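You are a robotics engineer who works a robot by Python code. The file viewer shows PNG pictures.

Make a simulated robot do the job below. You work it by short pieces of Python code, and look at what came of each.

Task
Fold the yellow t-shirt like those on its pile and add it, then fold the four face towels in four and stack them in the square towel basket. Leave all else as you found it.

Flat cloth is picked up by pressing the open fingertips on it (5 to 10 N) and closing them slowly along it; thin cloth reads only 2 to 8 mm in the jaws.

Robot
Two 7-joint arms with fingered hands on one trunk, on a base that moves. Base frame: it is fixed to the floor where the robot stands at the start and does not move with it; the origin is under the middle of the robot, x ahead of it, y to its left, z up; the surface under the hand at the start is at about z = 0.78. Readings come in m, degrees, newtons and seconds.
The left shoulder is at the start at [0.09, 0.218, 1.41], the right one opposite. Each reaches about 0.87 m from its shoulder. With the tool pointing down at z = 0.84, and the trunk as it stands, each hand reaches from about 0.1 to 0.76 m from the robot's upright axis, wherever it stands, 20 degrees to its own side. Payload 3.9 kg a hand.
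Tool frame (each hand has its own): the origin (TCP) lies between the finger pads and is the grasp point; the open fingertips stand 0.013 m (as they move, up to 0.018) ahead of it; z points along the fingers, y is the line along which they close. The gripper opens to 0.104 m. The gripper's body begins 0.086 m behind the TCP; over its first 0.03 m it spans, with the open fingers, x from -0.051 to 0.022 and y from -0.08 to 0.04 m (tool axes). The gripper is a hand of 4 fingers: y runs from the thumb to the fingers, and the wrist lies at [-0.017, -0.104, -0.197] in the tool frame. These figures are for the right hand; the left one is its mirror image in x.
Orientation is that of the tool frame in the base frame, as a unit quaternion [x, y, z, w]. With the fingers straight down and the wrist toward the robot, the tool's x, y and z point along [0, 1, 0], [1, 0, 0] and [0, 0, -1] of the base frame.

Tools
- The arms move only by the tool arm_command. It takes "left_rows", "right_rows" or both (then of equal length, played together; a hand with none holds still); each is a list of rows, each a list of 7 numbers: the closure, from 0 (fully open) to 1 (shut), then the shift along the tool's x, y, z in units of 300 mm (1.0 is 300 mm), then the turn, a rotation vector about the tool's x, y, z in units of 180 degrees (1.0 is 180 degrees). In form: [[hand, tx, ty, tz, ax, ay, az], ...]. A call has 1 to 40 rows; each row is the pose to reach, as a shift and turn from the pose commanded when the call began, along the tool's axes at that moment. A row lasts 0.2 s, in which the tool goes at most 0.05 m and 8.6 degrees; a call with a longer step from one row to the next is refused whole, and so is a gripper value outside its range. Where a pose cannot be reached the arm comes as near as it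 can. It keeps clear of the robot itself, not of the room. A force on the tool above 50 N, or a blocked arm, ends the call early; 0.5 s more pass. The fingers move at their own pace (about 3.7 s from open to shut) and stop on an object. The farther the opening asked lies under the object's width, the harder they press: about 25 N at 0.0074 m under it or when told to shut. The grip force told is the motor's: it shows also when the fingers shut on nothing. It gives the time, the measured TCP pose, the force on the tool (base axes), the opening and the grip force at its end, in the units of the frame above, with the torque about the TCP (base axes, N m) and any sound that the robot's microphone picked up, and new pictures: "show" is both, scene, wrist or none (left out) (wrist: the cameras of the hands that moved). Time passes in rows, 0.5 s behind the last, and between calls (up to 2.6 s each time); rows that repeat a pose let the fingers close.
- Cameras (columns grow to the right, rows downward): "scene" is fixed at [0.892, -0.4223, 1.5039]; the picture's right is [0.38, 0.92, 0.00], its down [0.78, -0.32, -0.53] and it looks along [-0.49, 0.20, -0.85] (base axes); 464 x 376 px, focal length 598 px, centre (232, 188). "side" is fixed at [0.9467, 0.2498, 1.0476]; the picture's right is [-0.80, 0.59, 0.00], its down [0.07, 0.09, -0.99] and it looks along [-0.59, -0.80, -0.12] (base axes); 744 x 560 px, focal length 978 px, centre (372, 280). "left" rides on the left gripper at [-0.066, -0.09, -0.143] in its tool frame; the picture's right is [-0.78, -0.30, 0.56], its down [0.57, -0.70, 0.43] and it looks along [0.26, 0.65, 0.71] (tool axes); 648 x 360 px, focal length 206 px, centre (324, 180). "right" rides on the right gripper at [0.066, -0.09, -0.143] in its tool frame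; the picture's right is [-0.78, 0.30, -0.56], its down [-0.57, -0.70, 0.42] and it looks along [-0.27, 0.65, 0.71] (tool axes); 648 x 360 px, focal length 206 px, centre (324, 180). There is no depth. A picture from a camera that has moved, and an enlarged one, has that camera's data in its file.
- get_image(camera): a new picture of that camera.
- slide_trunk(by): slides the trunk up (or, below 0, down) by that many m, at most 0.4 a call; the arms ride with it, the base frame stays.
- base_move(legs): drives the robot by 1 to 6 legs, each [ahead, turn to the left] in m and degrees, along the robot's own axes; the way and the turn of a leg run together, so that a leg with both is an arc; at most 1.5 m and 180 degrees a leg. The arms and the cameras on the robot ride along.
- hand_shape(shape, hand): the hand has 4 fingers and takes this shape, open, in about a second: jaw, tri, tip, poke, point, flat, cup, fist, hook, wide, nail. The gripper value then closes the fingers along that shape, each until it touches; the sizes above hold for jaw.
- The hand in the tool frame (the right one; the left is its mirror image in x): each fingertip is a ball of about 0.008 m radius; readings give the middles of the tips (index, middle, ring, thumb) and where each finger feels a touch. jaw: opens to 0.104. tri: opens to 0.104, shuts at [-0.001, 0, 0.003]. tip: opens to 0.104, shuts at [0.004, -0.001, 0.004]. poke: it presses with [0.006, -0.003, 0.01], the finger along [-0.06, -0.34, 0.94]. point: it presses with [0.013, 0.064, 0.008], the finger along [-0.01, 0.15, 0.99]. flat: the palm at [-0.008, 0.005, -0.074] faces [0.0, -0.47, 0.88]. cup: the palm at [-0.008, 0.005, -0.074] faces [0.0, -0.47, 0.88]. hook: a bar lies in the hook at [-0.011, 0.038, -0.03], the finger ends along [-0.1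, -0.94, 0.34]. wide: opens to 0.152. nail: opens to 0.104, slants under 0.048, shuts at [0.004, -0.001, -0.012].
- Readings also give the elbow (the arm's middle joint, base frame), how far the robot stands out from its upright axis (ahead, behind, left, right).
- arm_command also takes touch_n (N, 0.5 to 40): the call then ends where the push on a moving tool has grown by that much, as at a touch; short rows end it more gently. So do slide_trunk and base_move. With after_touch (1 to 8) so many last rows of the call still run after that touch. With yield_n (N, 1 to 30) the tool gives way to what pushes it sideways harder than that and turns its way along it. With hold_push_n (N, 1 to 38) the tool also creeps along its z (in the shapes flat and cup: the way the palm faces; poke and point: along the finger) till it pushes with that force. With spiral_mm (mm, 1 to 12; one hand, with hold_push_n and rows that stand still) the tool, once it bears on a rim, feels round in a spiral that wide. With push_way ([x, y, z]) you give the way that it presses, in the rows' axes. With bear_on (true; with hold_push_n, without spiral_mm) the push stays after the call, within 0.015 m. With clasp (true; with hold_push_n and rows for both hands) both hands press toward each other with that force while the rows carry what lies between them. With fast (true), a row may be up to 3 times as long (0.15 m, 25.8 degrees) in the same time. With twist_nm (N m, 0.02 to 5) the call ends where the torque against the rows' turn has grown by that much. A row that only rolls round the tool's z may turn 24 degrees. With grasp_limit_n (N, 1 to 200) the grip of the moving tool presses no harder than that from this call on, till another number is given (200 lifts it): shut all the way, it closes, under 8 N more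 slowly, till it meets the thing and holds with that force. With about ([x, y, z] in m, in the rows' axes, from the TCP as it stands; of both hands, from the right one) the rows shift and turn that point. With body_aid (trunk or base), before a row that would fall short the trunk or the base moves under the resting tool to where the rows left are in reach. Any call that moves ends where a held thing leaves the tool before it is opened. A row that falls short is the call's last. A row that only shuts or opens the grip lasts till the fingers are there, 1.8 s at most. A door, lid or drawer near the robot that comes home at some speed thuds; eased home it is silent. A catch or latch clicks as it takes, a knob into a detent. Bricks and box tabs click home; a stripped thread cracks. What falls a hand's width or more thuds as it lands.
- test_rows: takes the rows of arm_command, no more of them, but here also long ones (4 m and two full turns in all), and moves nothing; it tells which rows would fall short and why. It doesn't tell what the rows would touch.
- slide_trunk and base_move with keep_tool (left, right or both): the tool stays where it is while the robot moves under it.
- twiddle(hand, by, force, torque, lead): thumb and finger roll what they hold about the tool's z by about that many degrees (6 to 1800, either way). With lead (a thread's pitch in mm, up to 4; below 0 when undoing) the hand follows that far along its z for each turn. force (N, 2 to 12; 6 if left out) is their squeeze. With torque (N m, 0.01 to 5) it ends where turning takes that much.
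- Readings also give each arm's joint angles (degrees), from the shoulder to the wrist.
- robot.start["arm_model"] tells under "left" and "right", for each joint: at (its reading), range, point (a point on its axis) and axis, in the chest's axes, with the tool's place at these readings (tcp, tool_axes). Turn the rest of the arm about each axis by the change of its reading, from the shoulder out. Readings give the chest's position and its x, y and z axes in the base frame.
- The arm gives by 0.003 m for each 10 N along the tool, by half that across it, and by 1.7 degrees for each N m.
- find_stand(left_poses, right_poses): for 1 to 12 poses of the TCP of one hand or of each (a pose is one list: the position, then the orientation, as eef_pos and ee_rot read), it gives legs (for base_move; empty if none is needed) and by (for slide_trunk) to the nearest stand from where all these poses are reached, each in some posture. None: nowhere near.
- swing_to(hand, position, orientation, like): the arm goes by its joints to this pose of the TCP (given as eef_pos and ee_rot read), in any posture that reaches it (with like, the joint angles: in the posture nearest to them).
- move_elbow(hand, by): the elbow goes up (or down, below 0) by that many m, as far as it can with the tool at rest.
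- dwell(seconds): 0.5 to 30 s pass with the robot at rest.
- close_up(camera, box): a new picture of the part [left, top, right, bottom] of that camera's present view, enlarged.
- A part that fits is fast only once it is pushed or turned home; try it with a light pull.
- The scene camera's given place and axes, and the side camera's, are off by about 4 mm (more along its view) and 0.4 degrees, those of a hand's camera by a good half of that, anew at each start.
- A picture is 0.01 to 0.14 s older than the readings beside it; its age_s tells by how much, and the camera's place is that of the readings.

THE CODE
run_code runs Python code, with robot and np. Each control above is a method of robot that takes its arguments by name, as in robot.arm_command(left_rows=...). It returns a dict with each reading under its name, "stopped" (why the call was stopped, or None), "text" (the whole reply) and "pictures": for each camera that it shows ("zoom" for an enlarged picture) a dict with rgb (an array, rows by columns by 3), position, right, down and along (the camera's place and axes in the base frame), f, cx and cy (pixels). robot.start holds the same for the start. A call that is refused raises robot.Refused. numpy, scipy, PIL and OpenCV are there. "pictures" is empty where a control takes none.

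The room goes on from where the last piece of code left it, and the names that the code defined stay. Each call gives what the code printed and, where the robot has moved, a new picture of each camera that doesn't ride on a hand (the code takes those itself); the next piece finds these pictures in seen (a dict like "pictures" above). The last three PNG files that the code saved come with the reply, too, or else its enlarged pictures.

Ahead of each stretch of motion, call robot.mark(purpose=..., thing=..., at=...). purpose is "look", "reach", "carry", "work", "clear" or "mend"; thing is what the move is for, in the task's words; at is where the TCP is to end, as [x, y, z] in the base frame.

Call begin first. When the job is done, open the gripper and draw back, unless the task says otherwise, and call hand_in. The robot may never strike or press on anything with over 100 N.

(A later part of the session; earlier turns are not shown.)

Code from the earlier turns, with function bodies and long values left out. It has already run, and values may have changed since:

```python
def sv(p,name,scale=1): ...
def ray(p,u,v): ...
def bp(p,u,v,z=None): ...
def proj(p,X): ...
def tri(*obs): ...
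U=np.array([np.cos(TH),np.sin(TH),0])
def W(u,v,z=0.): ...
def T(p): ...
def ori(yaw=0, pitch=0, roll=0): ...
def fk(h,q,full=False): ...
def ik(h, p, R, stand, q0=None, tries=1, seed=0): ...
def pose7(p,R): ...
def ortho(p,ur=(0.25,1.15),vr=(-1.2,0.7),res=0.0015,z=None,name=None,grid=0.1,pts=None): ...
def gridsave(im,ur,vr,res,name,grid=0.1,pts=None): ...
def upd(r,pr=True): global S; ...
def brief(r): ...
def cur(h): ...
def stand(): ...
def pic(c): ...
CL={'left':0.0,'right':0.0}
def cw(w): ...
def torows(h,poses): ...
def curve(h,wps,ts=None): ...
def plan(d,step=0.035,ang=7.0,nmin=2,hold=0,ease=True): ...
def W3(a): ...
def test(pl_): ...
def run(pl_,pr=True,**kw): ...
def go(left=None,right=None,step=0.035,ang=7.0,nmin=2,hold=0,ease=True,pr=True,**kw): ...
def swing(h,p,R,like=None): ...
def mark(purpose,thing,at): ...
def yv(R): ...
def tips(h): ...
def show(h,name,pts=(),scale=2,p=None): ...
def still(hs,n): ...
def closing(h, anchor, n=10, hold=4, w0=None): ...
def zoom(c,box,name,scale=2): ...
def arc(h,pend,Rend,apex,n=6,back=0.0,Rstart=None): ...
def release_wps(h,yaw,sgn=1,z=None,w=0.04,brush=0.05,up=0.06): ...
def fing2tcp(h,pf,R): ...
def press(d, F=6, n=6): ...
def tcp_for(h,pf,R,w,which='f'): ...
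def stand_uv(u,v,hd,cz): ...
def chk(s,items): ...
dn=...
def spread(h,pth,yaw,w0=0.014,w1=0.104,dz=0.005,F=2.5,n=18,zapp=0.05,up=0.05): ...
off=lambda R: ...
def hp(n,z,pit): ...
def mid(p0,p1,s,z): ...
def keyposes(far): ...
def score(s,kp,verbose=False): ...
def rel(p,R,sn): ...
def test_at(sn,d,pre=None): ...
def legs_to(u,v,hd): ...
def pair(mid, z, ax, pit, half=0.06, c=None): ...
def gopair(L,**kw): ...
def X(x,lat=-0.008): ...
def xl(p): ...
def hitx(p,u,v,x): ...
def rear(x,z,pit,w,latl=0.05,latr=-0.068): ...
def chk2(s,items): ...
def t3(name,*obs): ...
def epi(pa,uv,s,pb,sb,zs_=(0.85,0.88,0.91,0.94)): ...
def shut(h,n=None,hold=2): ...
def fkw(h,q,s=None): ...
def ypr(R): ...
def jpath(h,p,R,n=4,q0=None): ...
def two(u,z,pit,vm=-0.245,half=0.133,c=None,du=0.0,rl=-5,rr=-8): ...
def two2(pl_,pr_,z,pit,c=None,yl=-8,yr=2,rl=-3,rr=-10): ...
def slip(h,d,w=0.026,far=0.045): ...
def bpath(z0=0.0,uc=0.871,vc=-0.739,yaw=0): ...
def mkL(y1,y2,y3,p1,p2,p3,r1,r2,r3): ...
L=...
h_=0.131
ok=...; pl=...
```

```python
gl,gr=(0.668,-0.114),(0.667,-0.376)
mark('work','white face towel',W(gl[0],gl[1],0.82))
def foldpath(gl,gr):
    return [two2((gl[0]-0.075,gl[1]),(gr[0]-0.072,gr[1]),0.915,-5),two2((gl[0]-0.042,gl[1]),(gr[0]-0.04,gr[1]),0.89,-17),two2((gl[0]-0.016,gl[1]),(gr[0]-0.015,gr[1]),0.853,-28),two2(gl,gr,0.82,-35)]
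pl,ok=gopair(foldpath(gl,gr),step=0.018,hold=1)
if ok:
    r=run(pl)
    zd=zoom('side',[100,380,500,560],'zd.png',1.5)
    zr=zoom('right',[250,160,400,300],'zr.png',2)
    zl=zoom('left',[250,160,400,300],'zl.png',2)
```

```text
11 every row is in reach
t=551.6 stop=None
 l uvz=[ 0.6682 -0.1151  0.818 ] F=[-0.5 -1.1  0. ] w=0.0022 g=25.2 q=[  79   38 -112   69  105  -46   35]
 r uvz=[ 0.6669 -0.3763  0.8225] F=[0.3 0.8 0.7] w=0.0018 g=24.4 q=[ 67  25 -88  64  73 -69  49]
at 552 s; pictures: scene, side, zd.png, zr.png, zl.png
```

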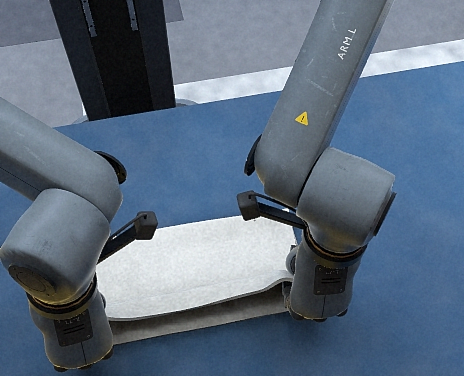

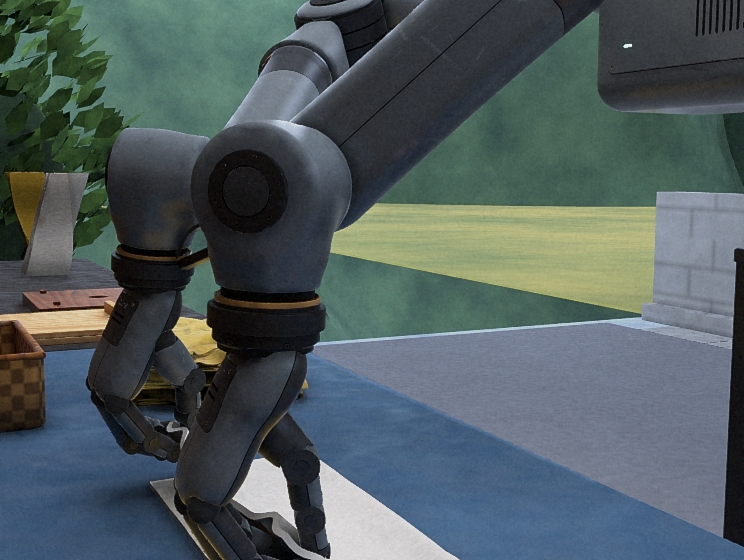

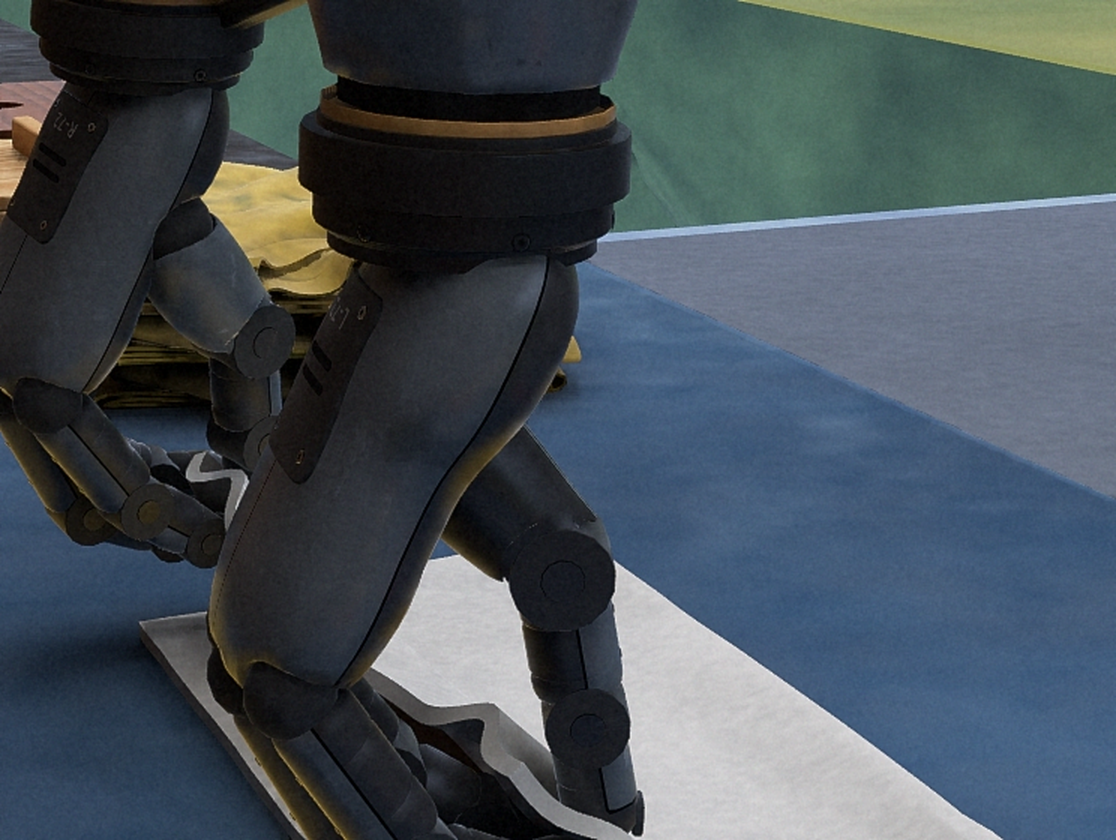

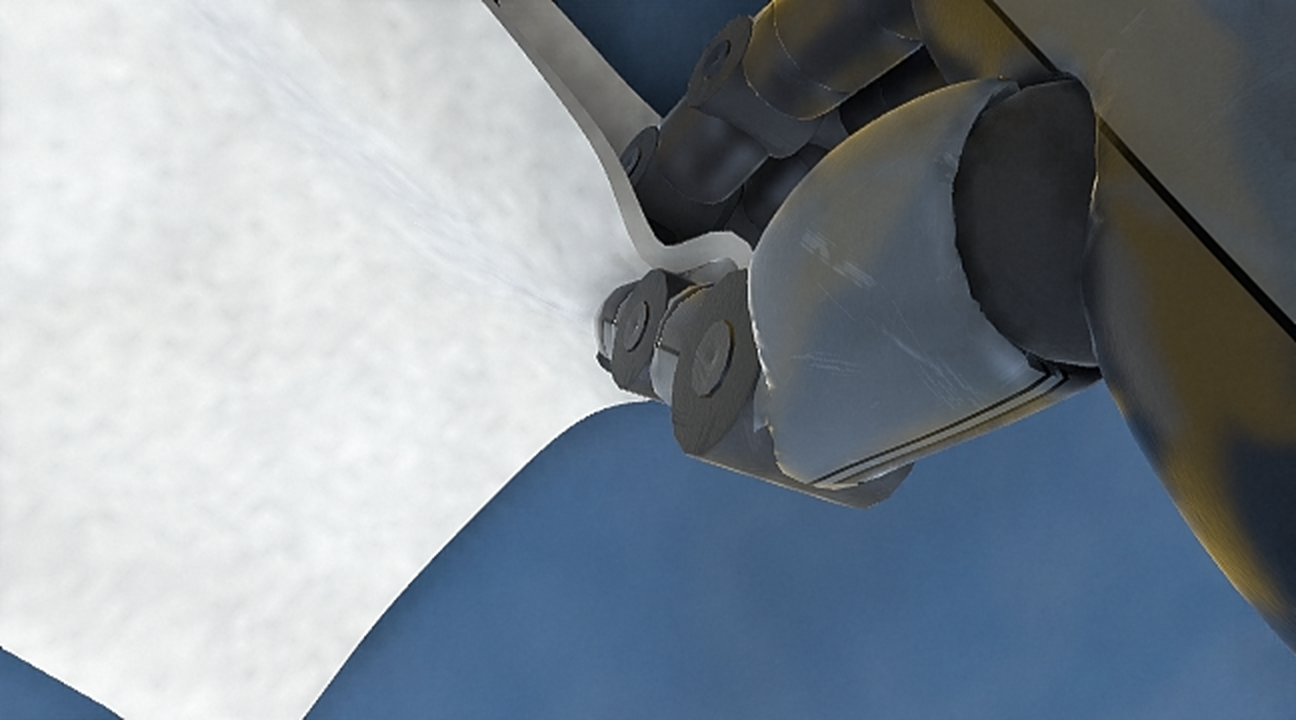

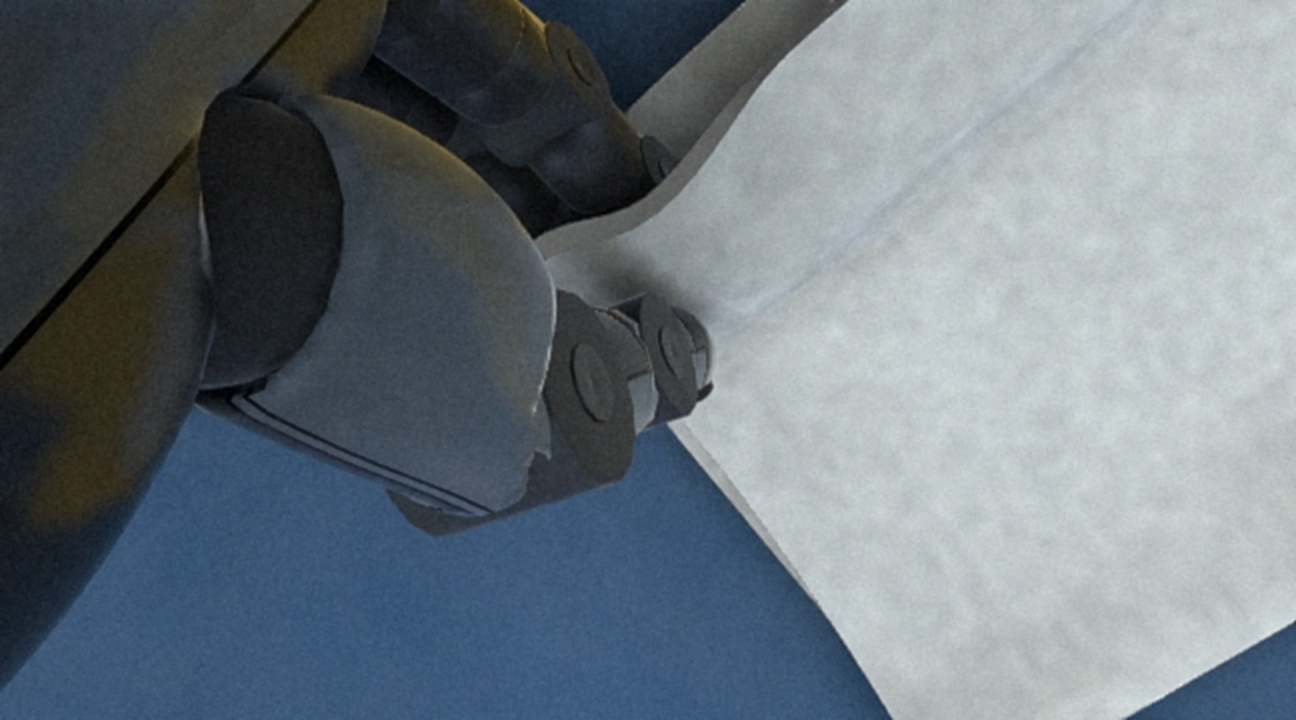

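```python
pc=pic('scene');ortho(pc,(0.45,0.80),(-0.5,0.0),0.0005,0.787,'o.png',0.05)
pL=pic('left');pR=pic('right')
ortho(pL,(0.5,0.75),(-0.42,-0.05),0.0005,0.787,'ol.png',0.05)
ortho(pR,(0.5,0.75),(-0.42,-0.05),0.0005,0.787,'or.png',0.05)
```

```text
at 552 s; pictures: o.png, ol.png, or.png
```

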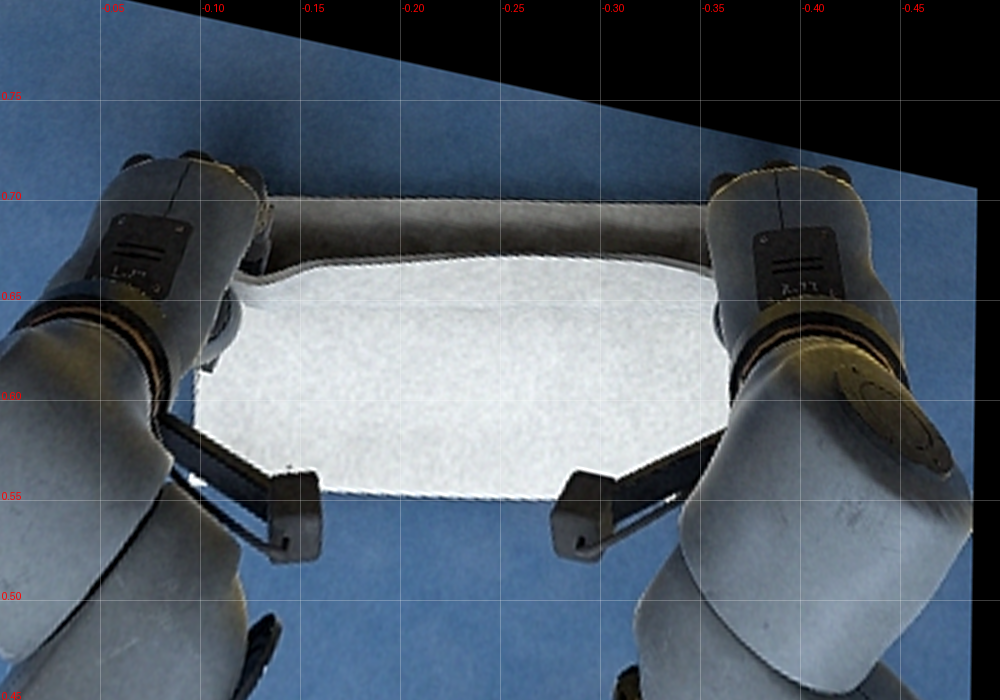

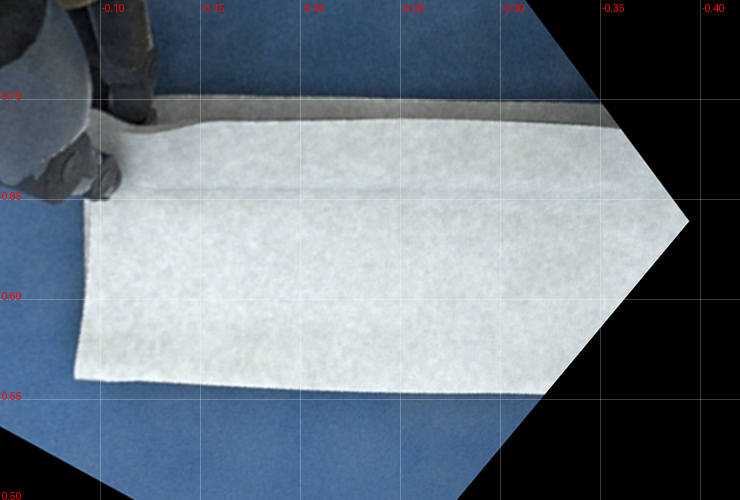

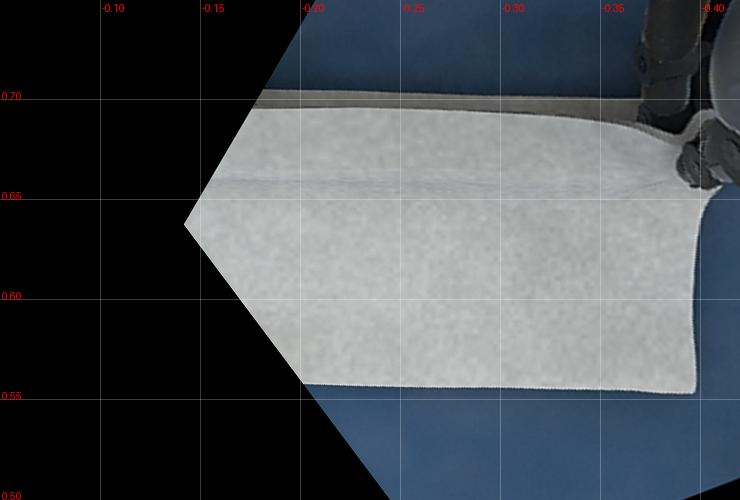

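```python
mark('clear','white face towel',W(0.70,-0.40,0.92))
sl=slip('left',U);sr=slip('right',U)
pl=plan({'left':sl[:1],'right':sr[:1]},step=0.005,nmin=5)
r=run(pl,pr=False)
pl=plan({'left':[sl[1],(W(0.715,-0.09,0.89),ori(-8,-20,-10),None),(W(0.66,0.0,0.98),ori(-5,0,-10),cw(0.05))],
         'right':[sr[1],(W(0.72,-0.39,0.88),ori(15,-22,-8),None),(W(0.66,-0.38,0.96),ori(45,-5,-5),None)]},step=0.028)
t=test(pl);print(len(pl['left']),t[:200])
if t.startswith('every'):
    r=run(pl)
    pc=pic('scene');ortho(pc,(0.45,0.80),(-0.5,0.0),0.0005,0.787,'o.png',0.05)
    pR=pic('right');ortho(pR,(0.45,0.80),(-0.5,0.0),0.0005,0.787,'or.png',0.05)
    pL=pic('left');ortho(pL,(0.45,0.80),(-0.5,0.0),0.0005,0.787,'ol.png',0.05)
```

```text
11 every row is in reach
left fingertips at the last pose, as now bent (base frame): [[0.666, -0.128, 0.978], [0.671, -0.109, 0.974], [0.677, -0.09, 0.974], [0.628, -0.109, 0.977]]
right fingertips at th
t=555.9 stop=None
 l uvz=[6.589e-01 5.000e-04 9.799e-01] F=[-0.3  0.5 -0.5] w=0.0490 g=0.1 q=[  87   88 -119  115   48  -19   74]
 r uvz=[ 0.6607 -0.3796  0.9604] F=[0.2 0.1 0.1] w=0.0256 g=0.1 q=[ 69  60 -85 110  57 -44  32]
at 556 s; pictures: scene, side, o.png, or.png, ol.png
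```

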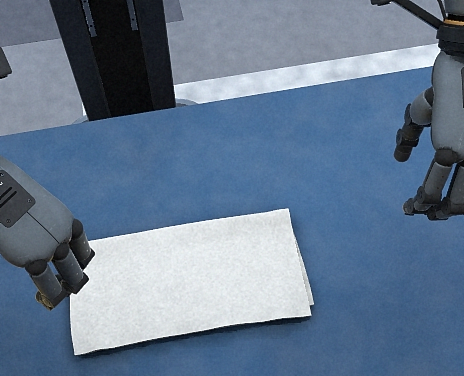

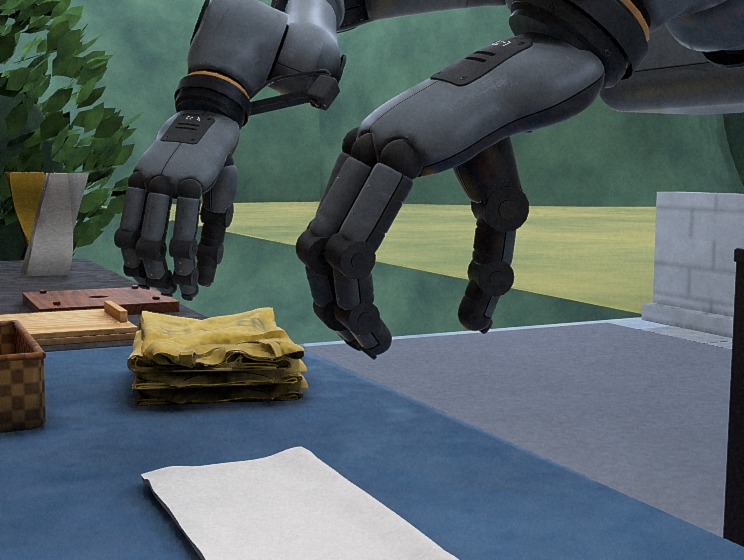

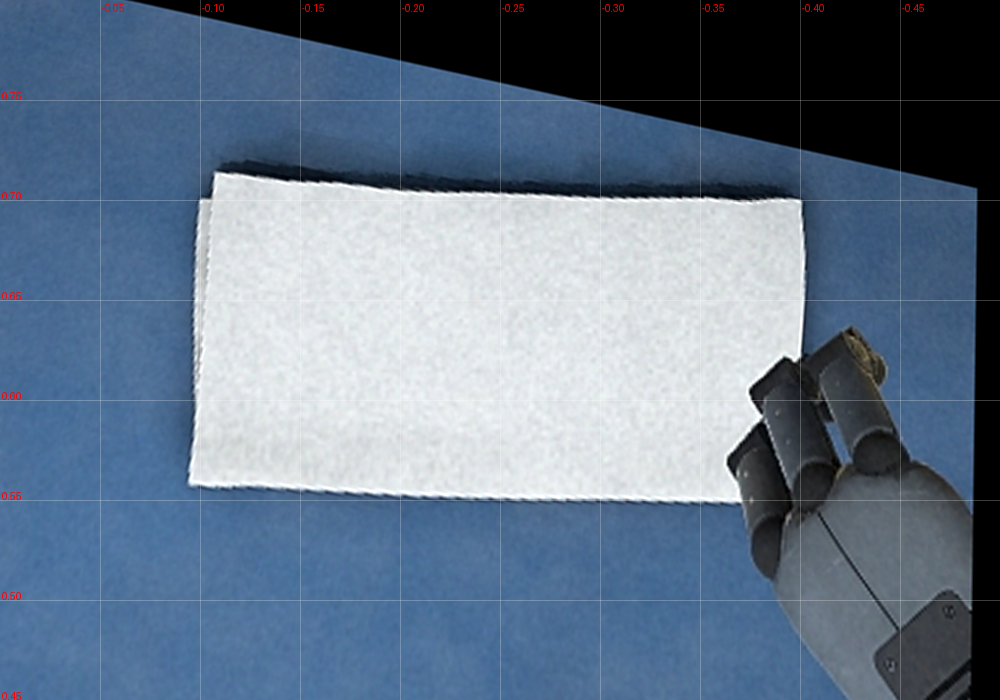

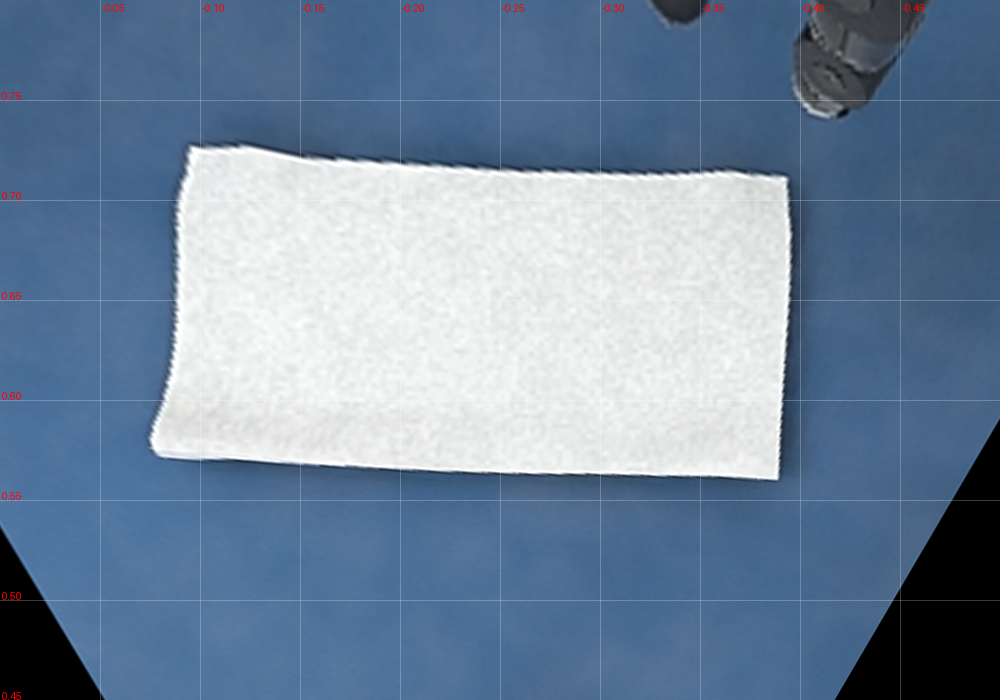

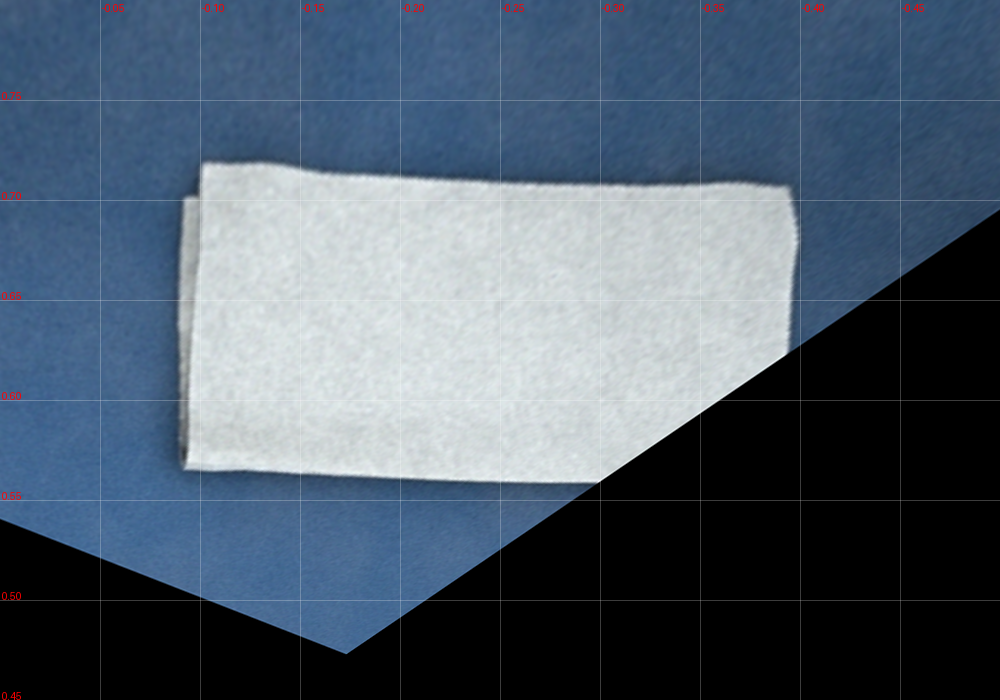

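```python
mark('reach','white face towel',W(0.637,-0.25,0.80))
r=robot.hand_shape(shape='tri',hand='right');upd(r,False);CL['right']=0.0
print(r['right_fingertips'],r['right_width'])
pl=plan({'right':[(W(0.645,-0.30,0.92),ori(72,0,0),cw(0.07)),(W(0.637,-0.25,0.845),ori(88,0,0),cw(0.05))]},step=0.025,ang=6,hold=2)
t=test(pl);print(len(pl['right']),t[:200])
if t.startswith('every'):
    r=run(pl);print(r['right_fingertips'])
    pR=pic('right');ortho(pR,(0.5,0.78),(-0.45,-0.05),0.0005,0.787,'or.png',0.05,pts=dn('right',0.787))
    show('right','r.png',dn('right',0.787),p=pR)
```

```text
[[0.0125, 0.0578, 0.0026], [-0.0108, 0.058, 0.0039], [-0.0303, -0.0078, -0.0493], [0.0001, -0.0591, 0.0016]] 0.1022
12 every row is in reach
right fingertips at the last pose, as now bent (base frame): [[0.584, -0.297, 0.842], [0.607, -0.301, 0.841], [0.612, -0.371, 0.895], [0.572, -0.414, 0.843]]
t=559.6 stop=None
 l uvz=[6.594e-01 1.000e-04 9.800e-01] F=[-0.3  0.3  0. ] w=0.0490 g=0.2 q=[  88   88 -119  115   48  -19   74]
 r uvz=[ 0.6371 -0.25    0.845 ] F=[0.1 0.  0.2] w=0.0493 g=0.0 q=[ 65  32 -84  79 100 -38 -41]
[[0.0103, 0.0331, 0.0037], [-0.0108, 0.0328, 0.0038], [-0.0298, -0.0071, -0.054], [-0.0003, -0.0336, 0.0028]]
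at 560 s; pictures: scene, side, or.png, r.png
```

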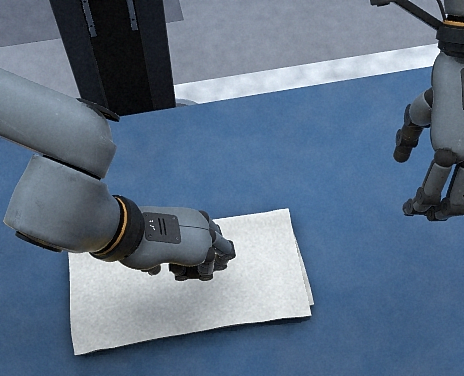

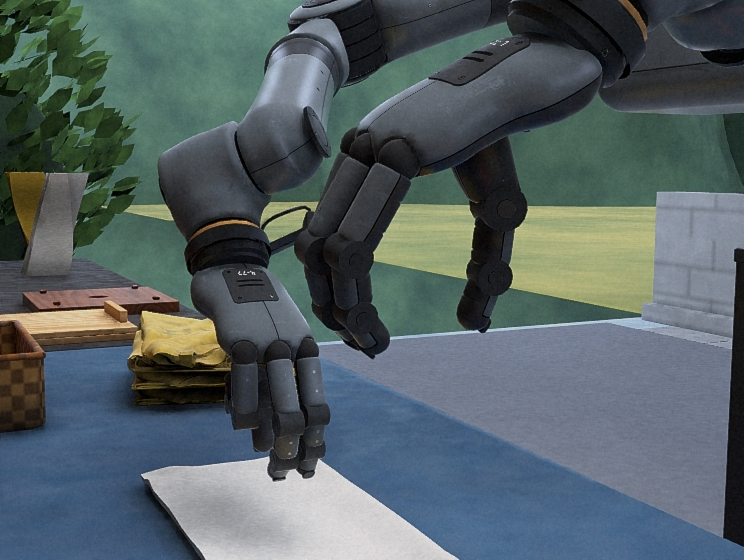

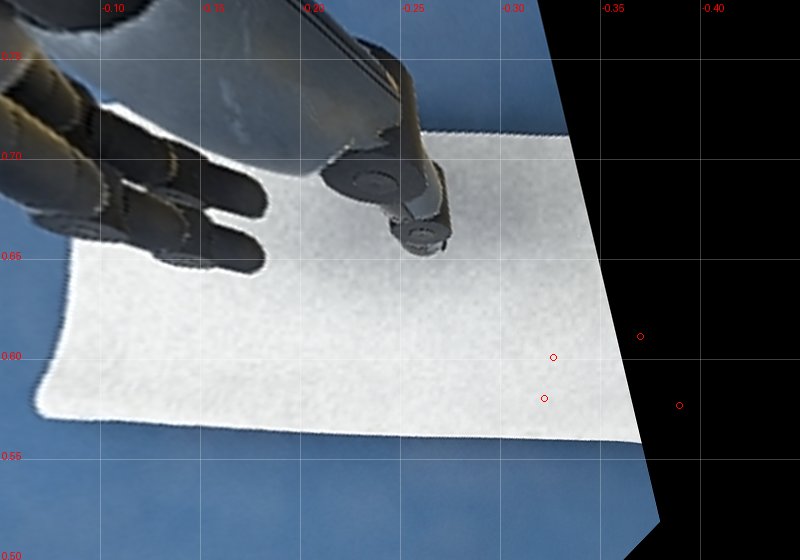

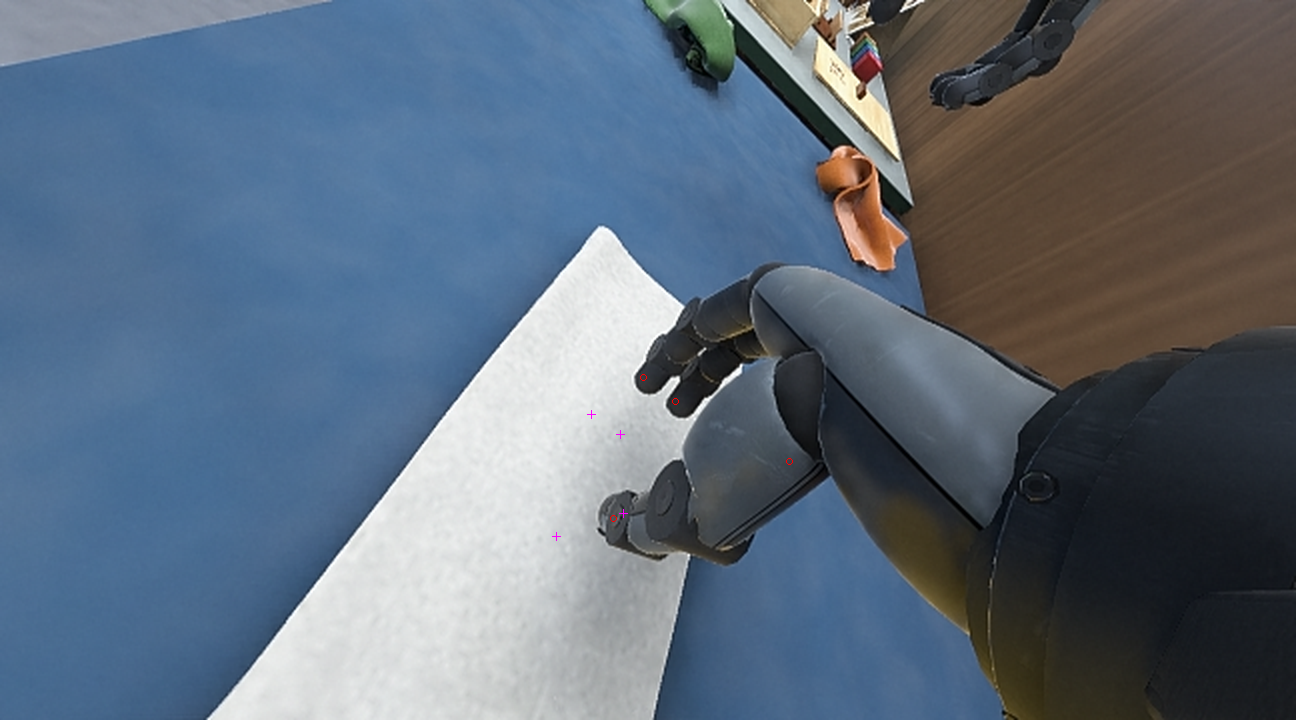

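```python
Rm=ori(88,0,0)
r=go(right=[(W(0.635,-0.25,0.808),Rm,None)],step=0.025,pr=False)
r=go(right=[(W(0.635,-0.25,0.790),Rm,None)],step=0.007,touch_n=4,ease=False)
mark('work','white face towel',W(0.635,-0.25,0.795))
r=run({'right':closing('right',0,13,4)},hold_push_n=7)
pc=pic('scene');ortho(pc,(0.45,0.80),(-0.5,0.0),0.0005,0.787,'o.png',0.05)
pL=pic('left');ortho(pL,(0.45,0.80),(-0.5,0.0),0.0005,0.787,'ol.png',0.05)
pR=pic('right');sv(pR,'r.png',2)
```

```text
t=561.9 stop=stopped in row 3 (right hand): the force on the tool changed by as much as was asked; the commanded pose now lies on the row's line, as far along as the tool got
 l uvz=[ 0.6591 -0.      0.9801] F=[-0.6  0.7  0.1] w=0.0490 g=0.1 q=[  88   88 -119  115   48  -19   74]
 r uvz=[ 0.6357 -0.2496  0.8014] F=[-0.2 -0.7  3.2] w=0.0493 g=0.1 q=[ 61  27 -83  72  99 -37 -46]
  off right [0.0007 0.0004 0.0114] 0.4
t=566.8 stop=None
 l uvz=[6.587e-01 2.000e-04 9.804e-01] F=[-0.6  0.4 -0.2] w=0.0490 g=0.1 q=[  88   88 -119  115   48  -19   74]
 r uvz=[ 0.6353 -0.2485  0.7992] F=[0.2 1.  6.6] w=0.0101 g=24.7 q=[ 61  27 -83  71  99 -37 -47]
at 567 s; pictures: scene, side, o.png, ol.png, r.png
```

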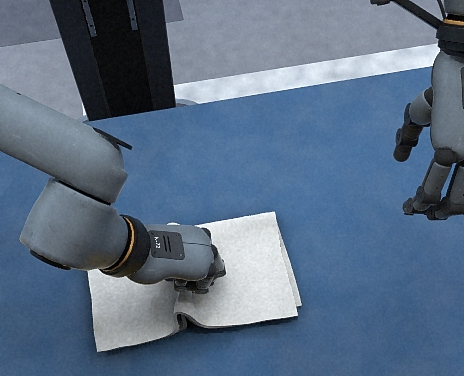

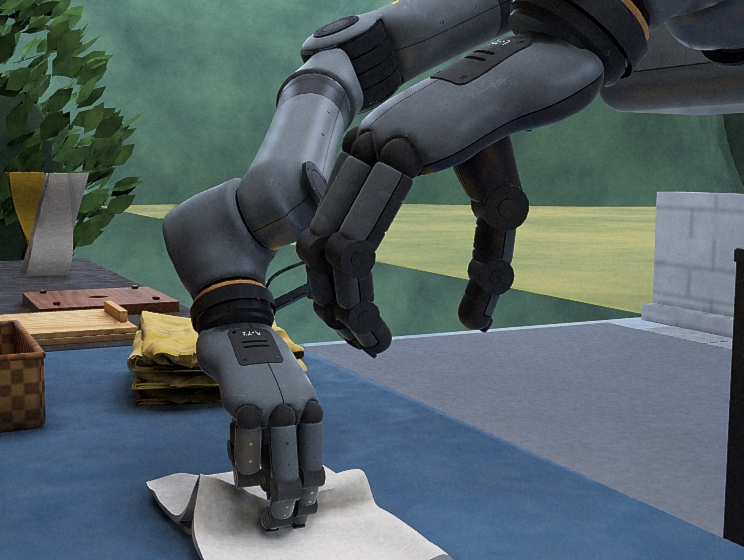

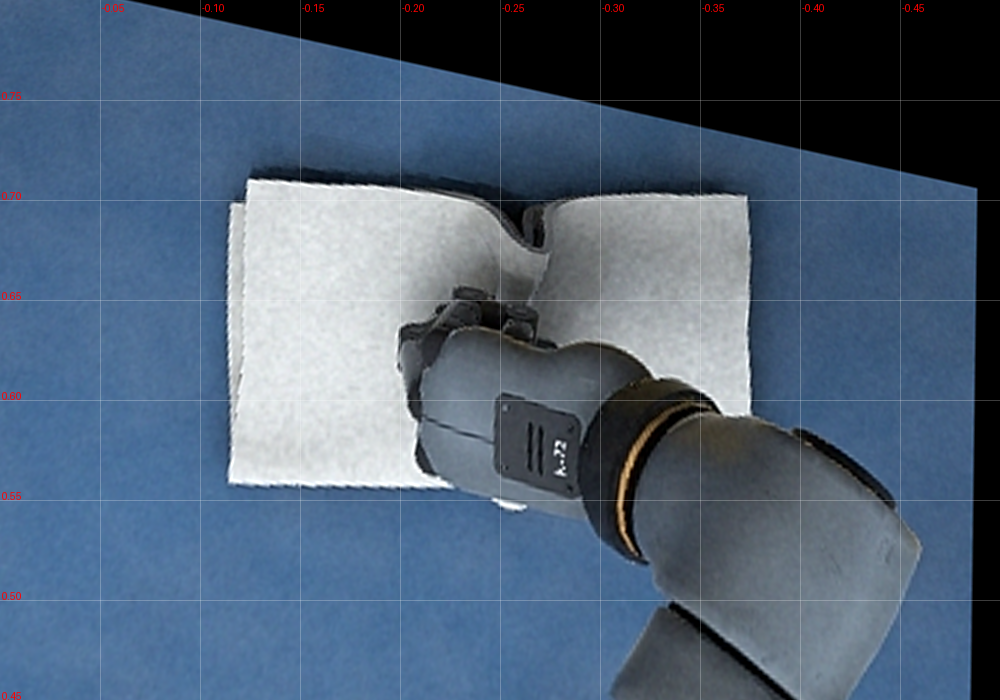

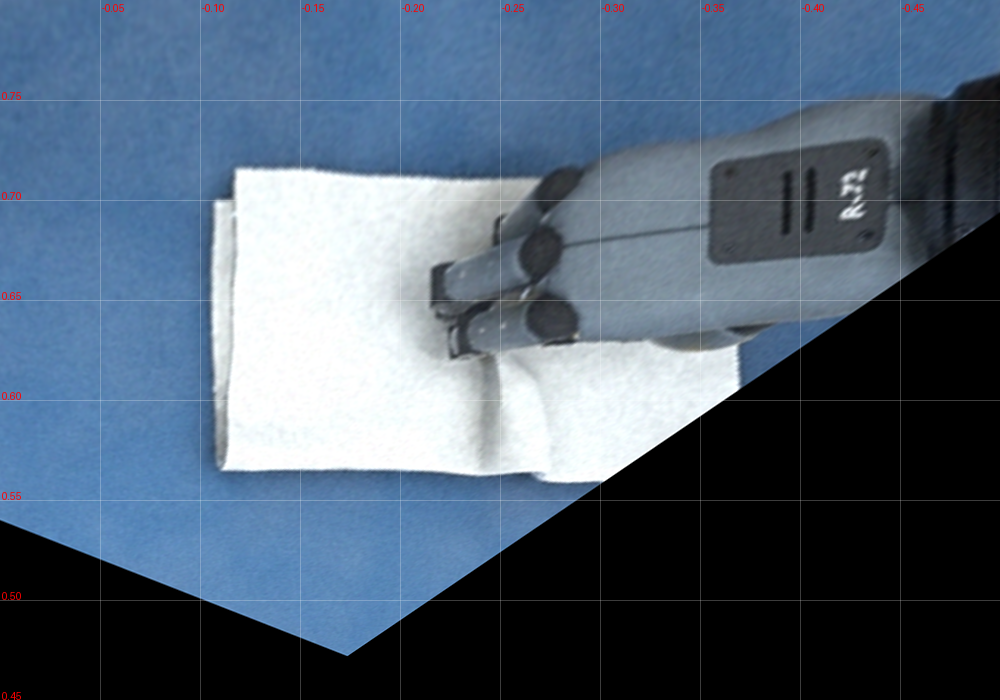

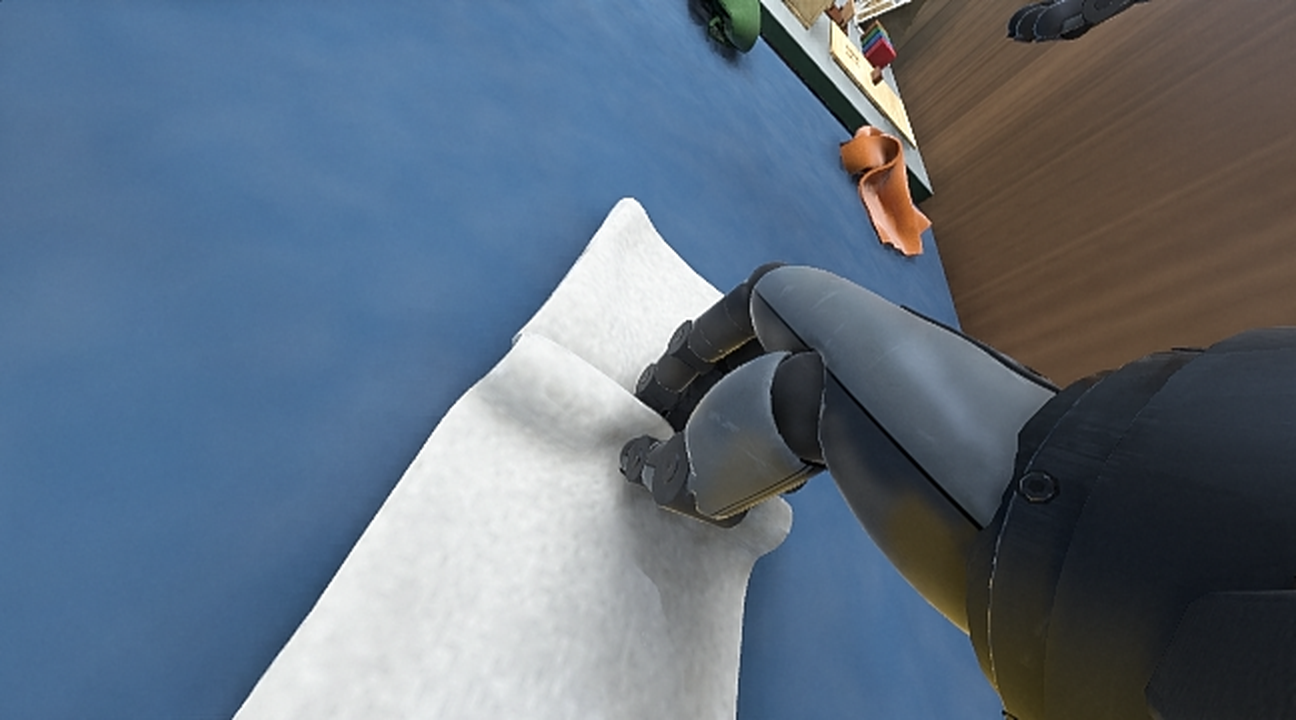

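```python
mark('carry','white face towel',W(0.63,-0.33,1.01))
pl=plan({'right':[(W(0.635,-0.249,0.87),ori(88,0,0),1.0),(W(0.635,-0.255,0.965),ori(80,0,0),None),(W(0.63,-0.33,1.01),ori(20,0,0),None)]},step=0.022,ang=6,hold=1)
t=test(pl);print(len(pl['right']),t[:200])
if t.startswith('every'):
    r=run(pl)
    zd=zoom('side',[60,190,400,480],'zd.png',1.5)
    zl=zoom('left',[380,160,648,360],'zl.png',2)
    pR=pic('right');sv(pR,'r.png',2)
```

```text
20 every row is in reach
right fingertips at the last pose, as now bent (base frame): [[0.576, -0.425, 1.003], [0.578, -0.444, 1.005], [0.566, -0.465, 1.071], [0.556, -0.436, 1.006]]
t=571.2 stop=None
 l uvz=[ 6.594e-01 -1.000e-04  9.800e-01] F=[-0.4  0.2 -0.1] w=0.0490 g=0.0 q=[  88   88 -119  115   48  -19   74]
 r uvz=[ 0.6317 -0.3307  1.0073] F=[ 0.1 -0.2 -0.2] w=0.0076 g=24.9 q=[ 68  58 -82 121  41 -60  72]
  off right [ 0.0017 -0.0007 -0.0027] 0.5
at 573 s; pictures: scene, side, zd.png, zl.png, r.png
```

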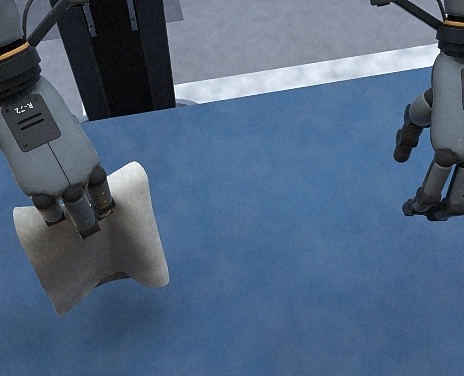

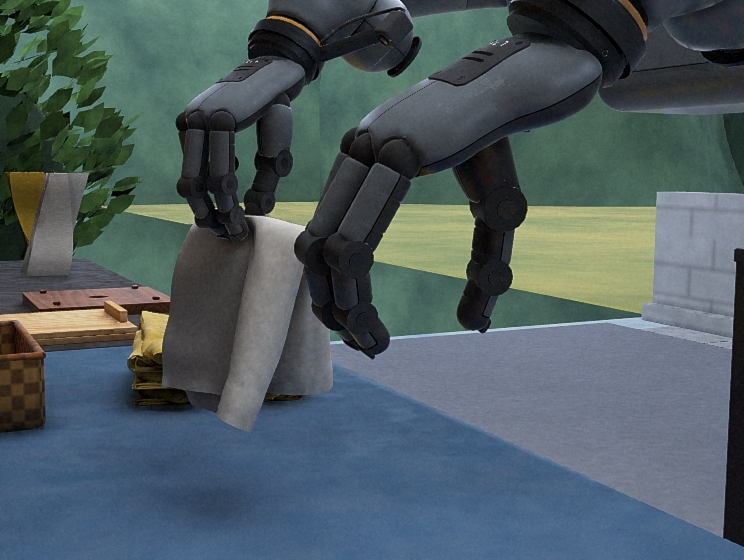

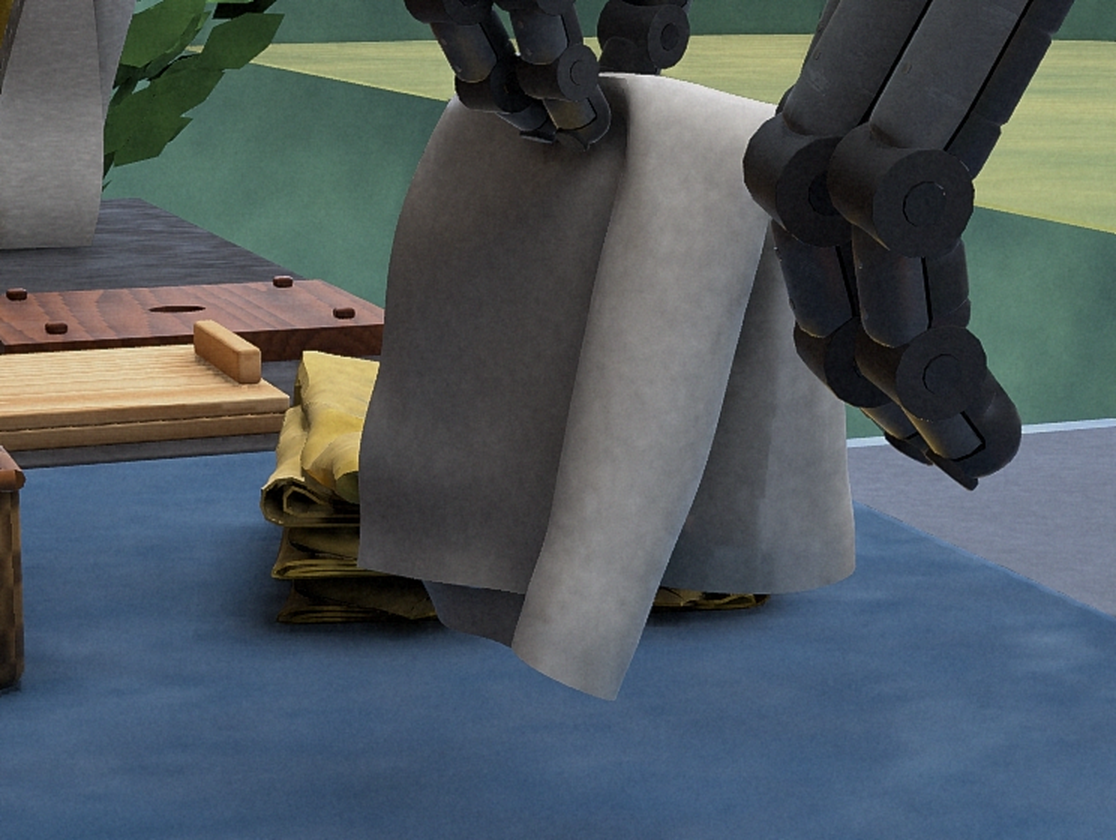

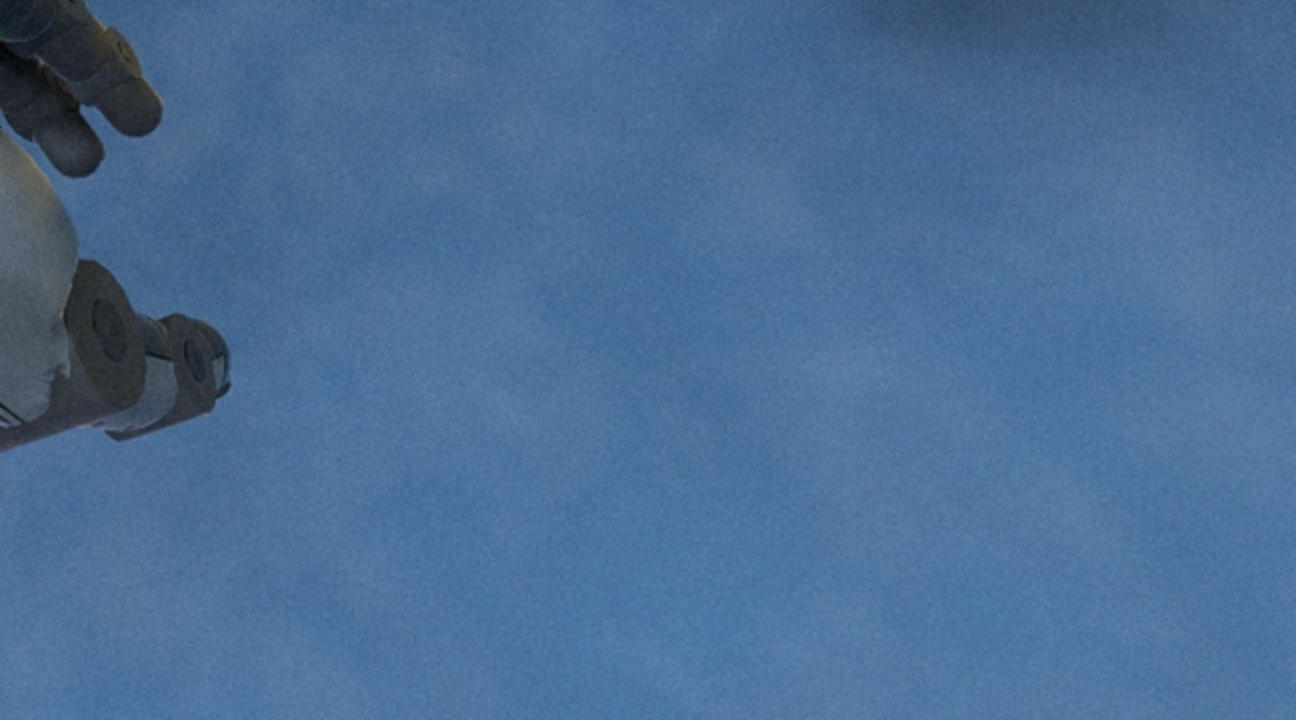

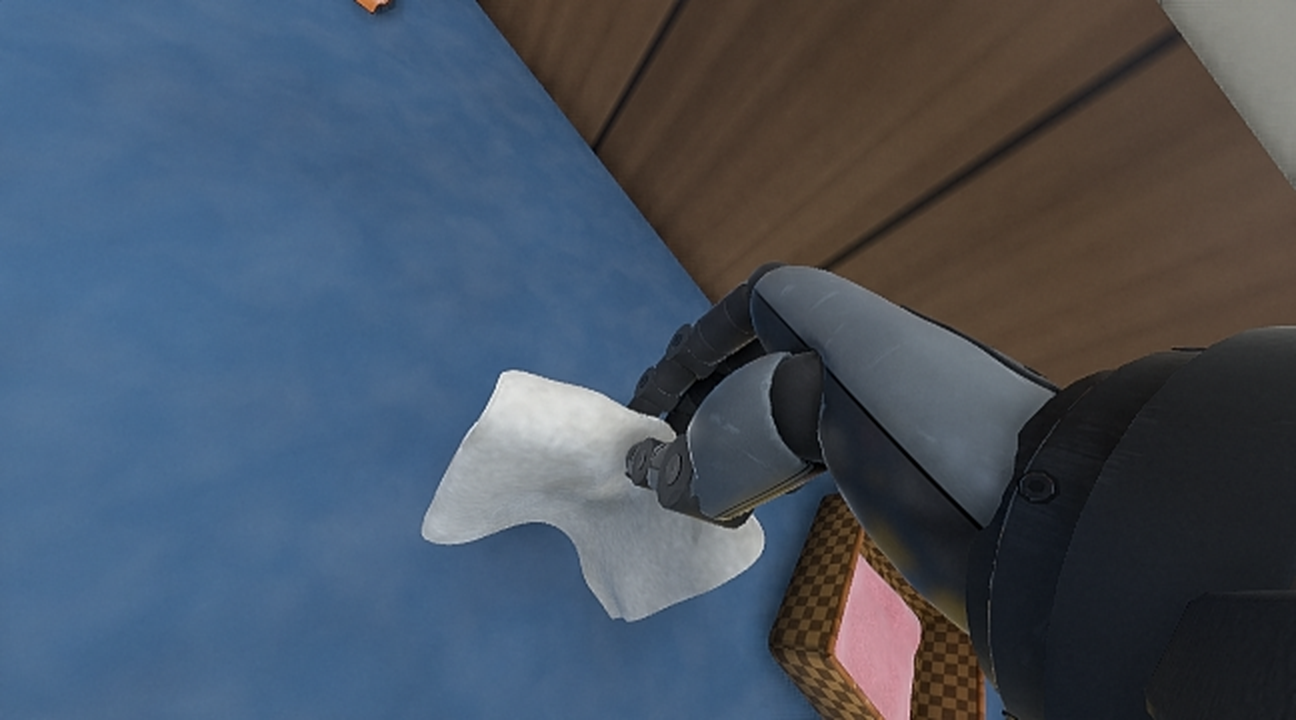

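```python
sB=stand_uv(0.234,-0.294,0,1.248);sW=stand_uv(0.079,-0.294,0,1.278)
for nm,sn,pre in (('basket',sB,(0.80,0.10,0.97)),('work',sW,(0.62,0.15,0.97))):
    for tgt in [(0.88,0.225,0.795),(0.95,0.29,0.795),(0.55,0.36,0.80),(0.55,0.50,0.80)]:
        for yw in (0,45,90):
            try:
                t=test_at(sn,{'left':[(W(*pre),ori(45,0,0)),(W(tgt[0],tgt[1],0.88),ori(yw,0,0)),(W(*tgt),ori(yw,0,0))]})
                print(nm,tgt,yw,str(t)[:110].split('\n')[0])
            except Exception as e: print(nm,tgt,yw,'ERR',str(e)[:100])
```

```text
basket (0.88, 0.225, 0.795) 0 every row is in reach
basket (0.88, 0.225, 0.795) 45 every row is in reach
basket (0.88, 0.225, 0.795) 90 every row is in reach
basket (0.95, 0.29, 0.795) 0 left hand would fall short: row 2, 3 (row 2: the arm is stretched; short by 0.027 m and 5.0 degrees; no clear 
basket (0.95, 0.29, 0.795) 45 left hand would fall short: row 2, 3 (row 2: the arm is stretched; short by 0.004 m and 0.0 degrees; the last 
basket (0.95, 0.29, 0.795) 90 left hand would fall short: row 2, 3 (row 2: the arm is stretched; short by 0.04 m and 7.0 degrees; no clear p
basket (0.55, 0.36, 0.8) 0 every row is in reach
basket (0.55, 0.36, 0.8) 45 every row is in reach
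basket (0.55, 0.36, 0.8) 90 every row is in reach
basket (0.55, 0.5, 0.8) 0 left hand would fall short: row 3 (row 3: the arm is stretched; short by 0.021 m and 0.0 degrees; the last pos
basket (0.55, 0.5, 0.8) 45 every row is in reach
basket (0.55, 0.5, 0.8) 90 every row is in reach
work (0.88, 0.225, 0.795) 0 left hand would fall short: row 2, 3 (row 2: the arm is stretched; short by 0.067 m and 11.0 degrees; no clear
work (0.88, 0.225, 0.795) 45 left hand would fall short: row 2, 3 (row 2: the arm is stretched; short by 0.06 m and 0.0 degrees; no clear p
work (0.88, 0.225, 0.795) 90 left hand would fall short: row 2, 3 (row 2: the arm is stretched; short by 0.089 m and 15.0 degrees; no clear
work (0.95, 0.29, 0.795) 0 left hand would fall short: row 2, 3 (row 2: the arm is stretched; short by 0.149 m and 18.0 degrees; no clear
work (0.95, 0.29, 0.795) 45 left hand would fall short: row 2, 3 (row 2: the arm is stretched; short by 0.146 m and 0.0 degrees; no clear 
work (0.95, 0.29, 0.795) 90 left hand would fall short: row 2, 3 (row 2: the arm is stretched; short by 0.166 m and 20.0 degrees; no clear
work (0.55, 0.36, 0.8) 0 every row is in reach
work (0.55, 0.36, 0.8) 45 every row is in reach
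work (0.55, 0.36, 0.8) 90 every row is in reach
work (0.55, 0.5, 0.8) 0 left hand would fall short: row 2, 3 (row 2: joint 3 at its end (1 is at the shoulder); short by 0.043 m and 5
work (0.55, 0.5, 0.8) 45 left hand would fall short: row 3 (row 3: the arm is stretched; short by 0.031 m and 0.0 degrees; the last pos
work (0.55, 0.5, 0.8) 90 left hand would fall short: row 3 (row 3: the arm is stretched; short by 0.045 m and 0.0 degrees; the last pos
at 573 s; pictures: scene, side
```

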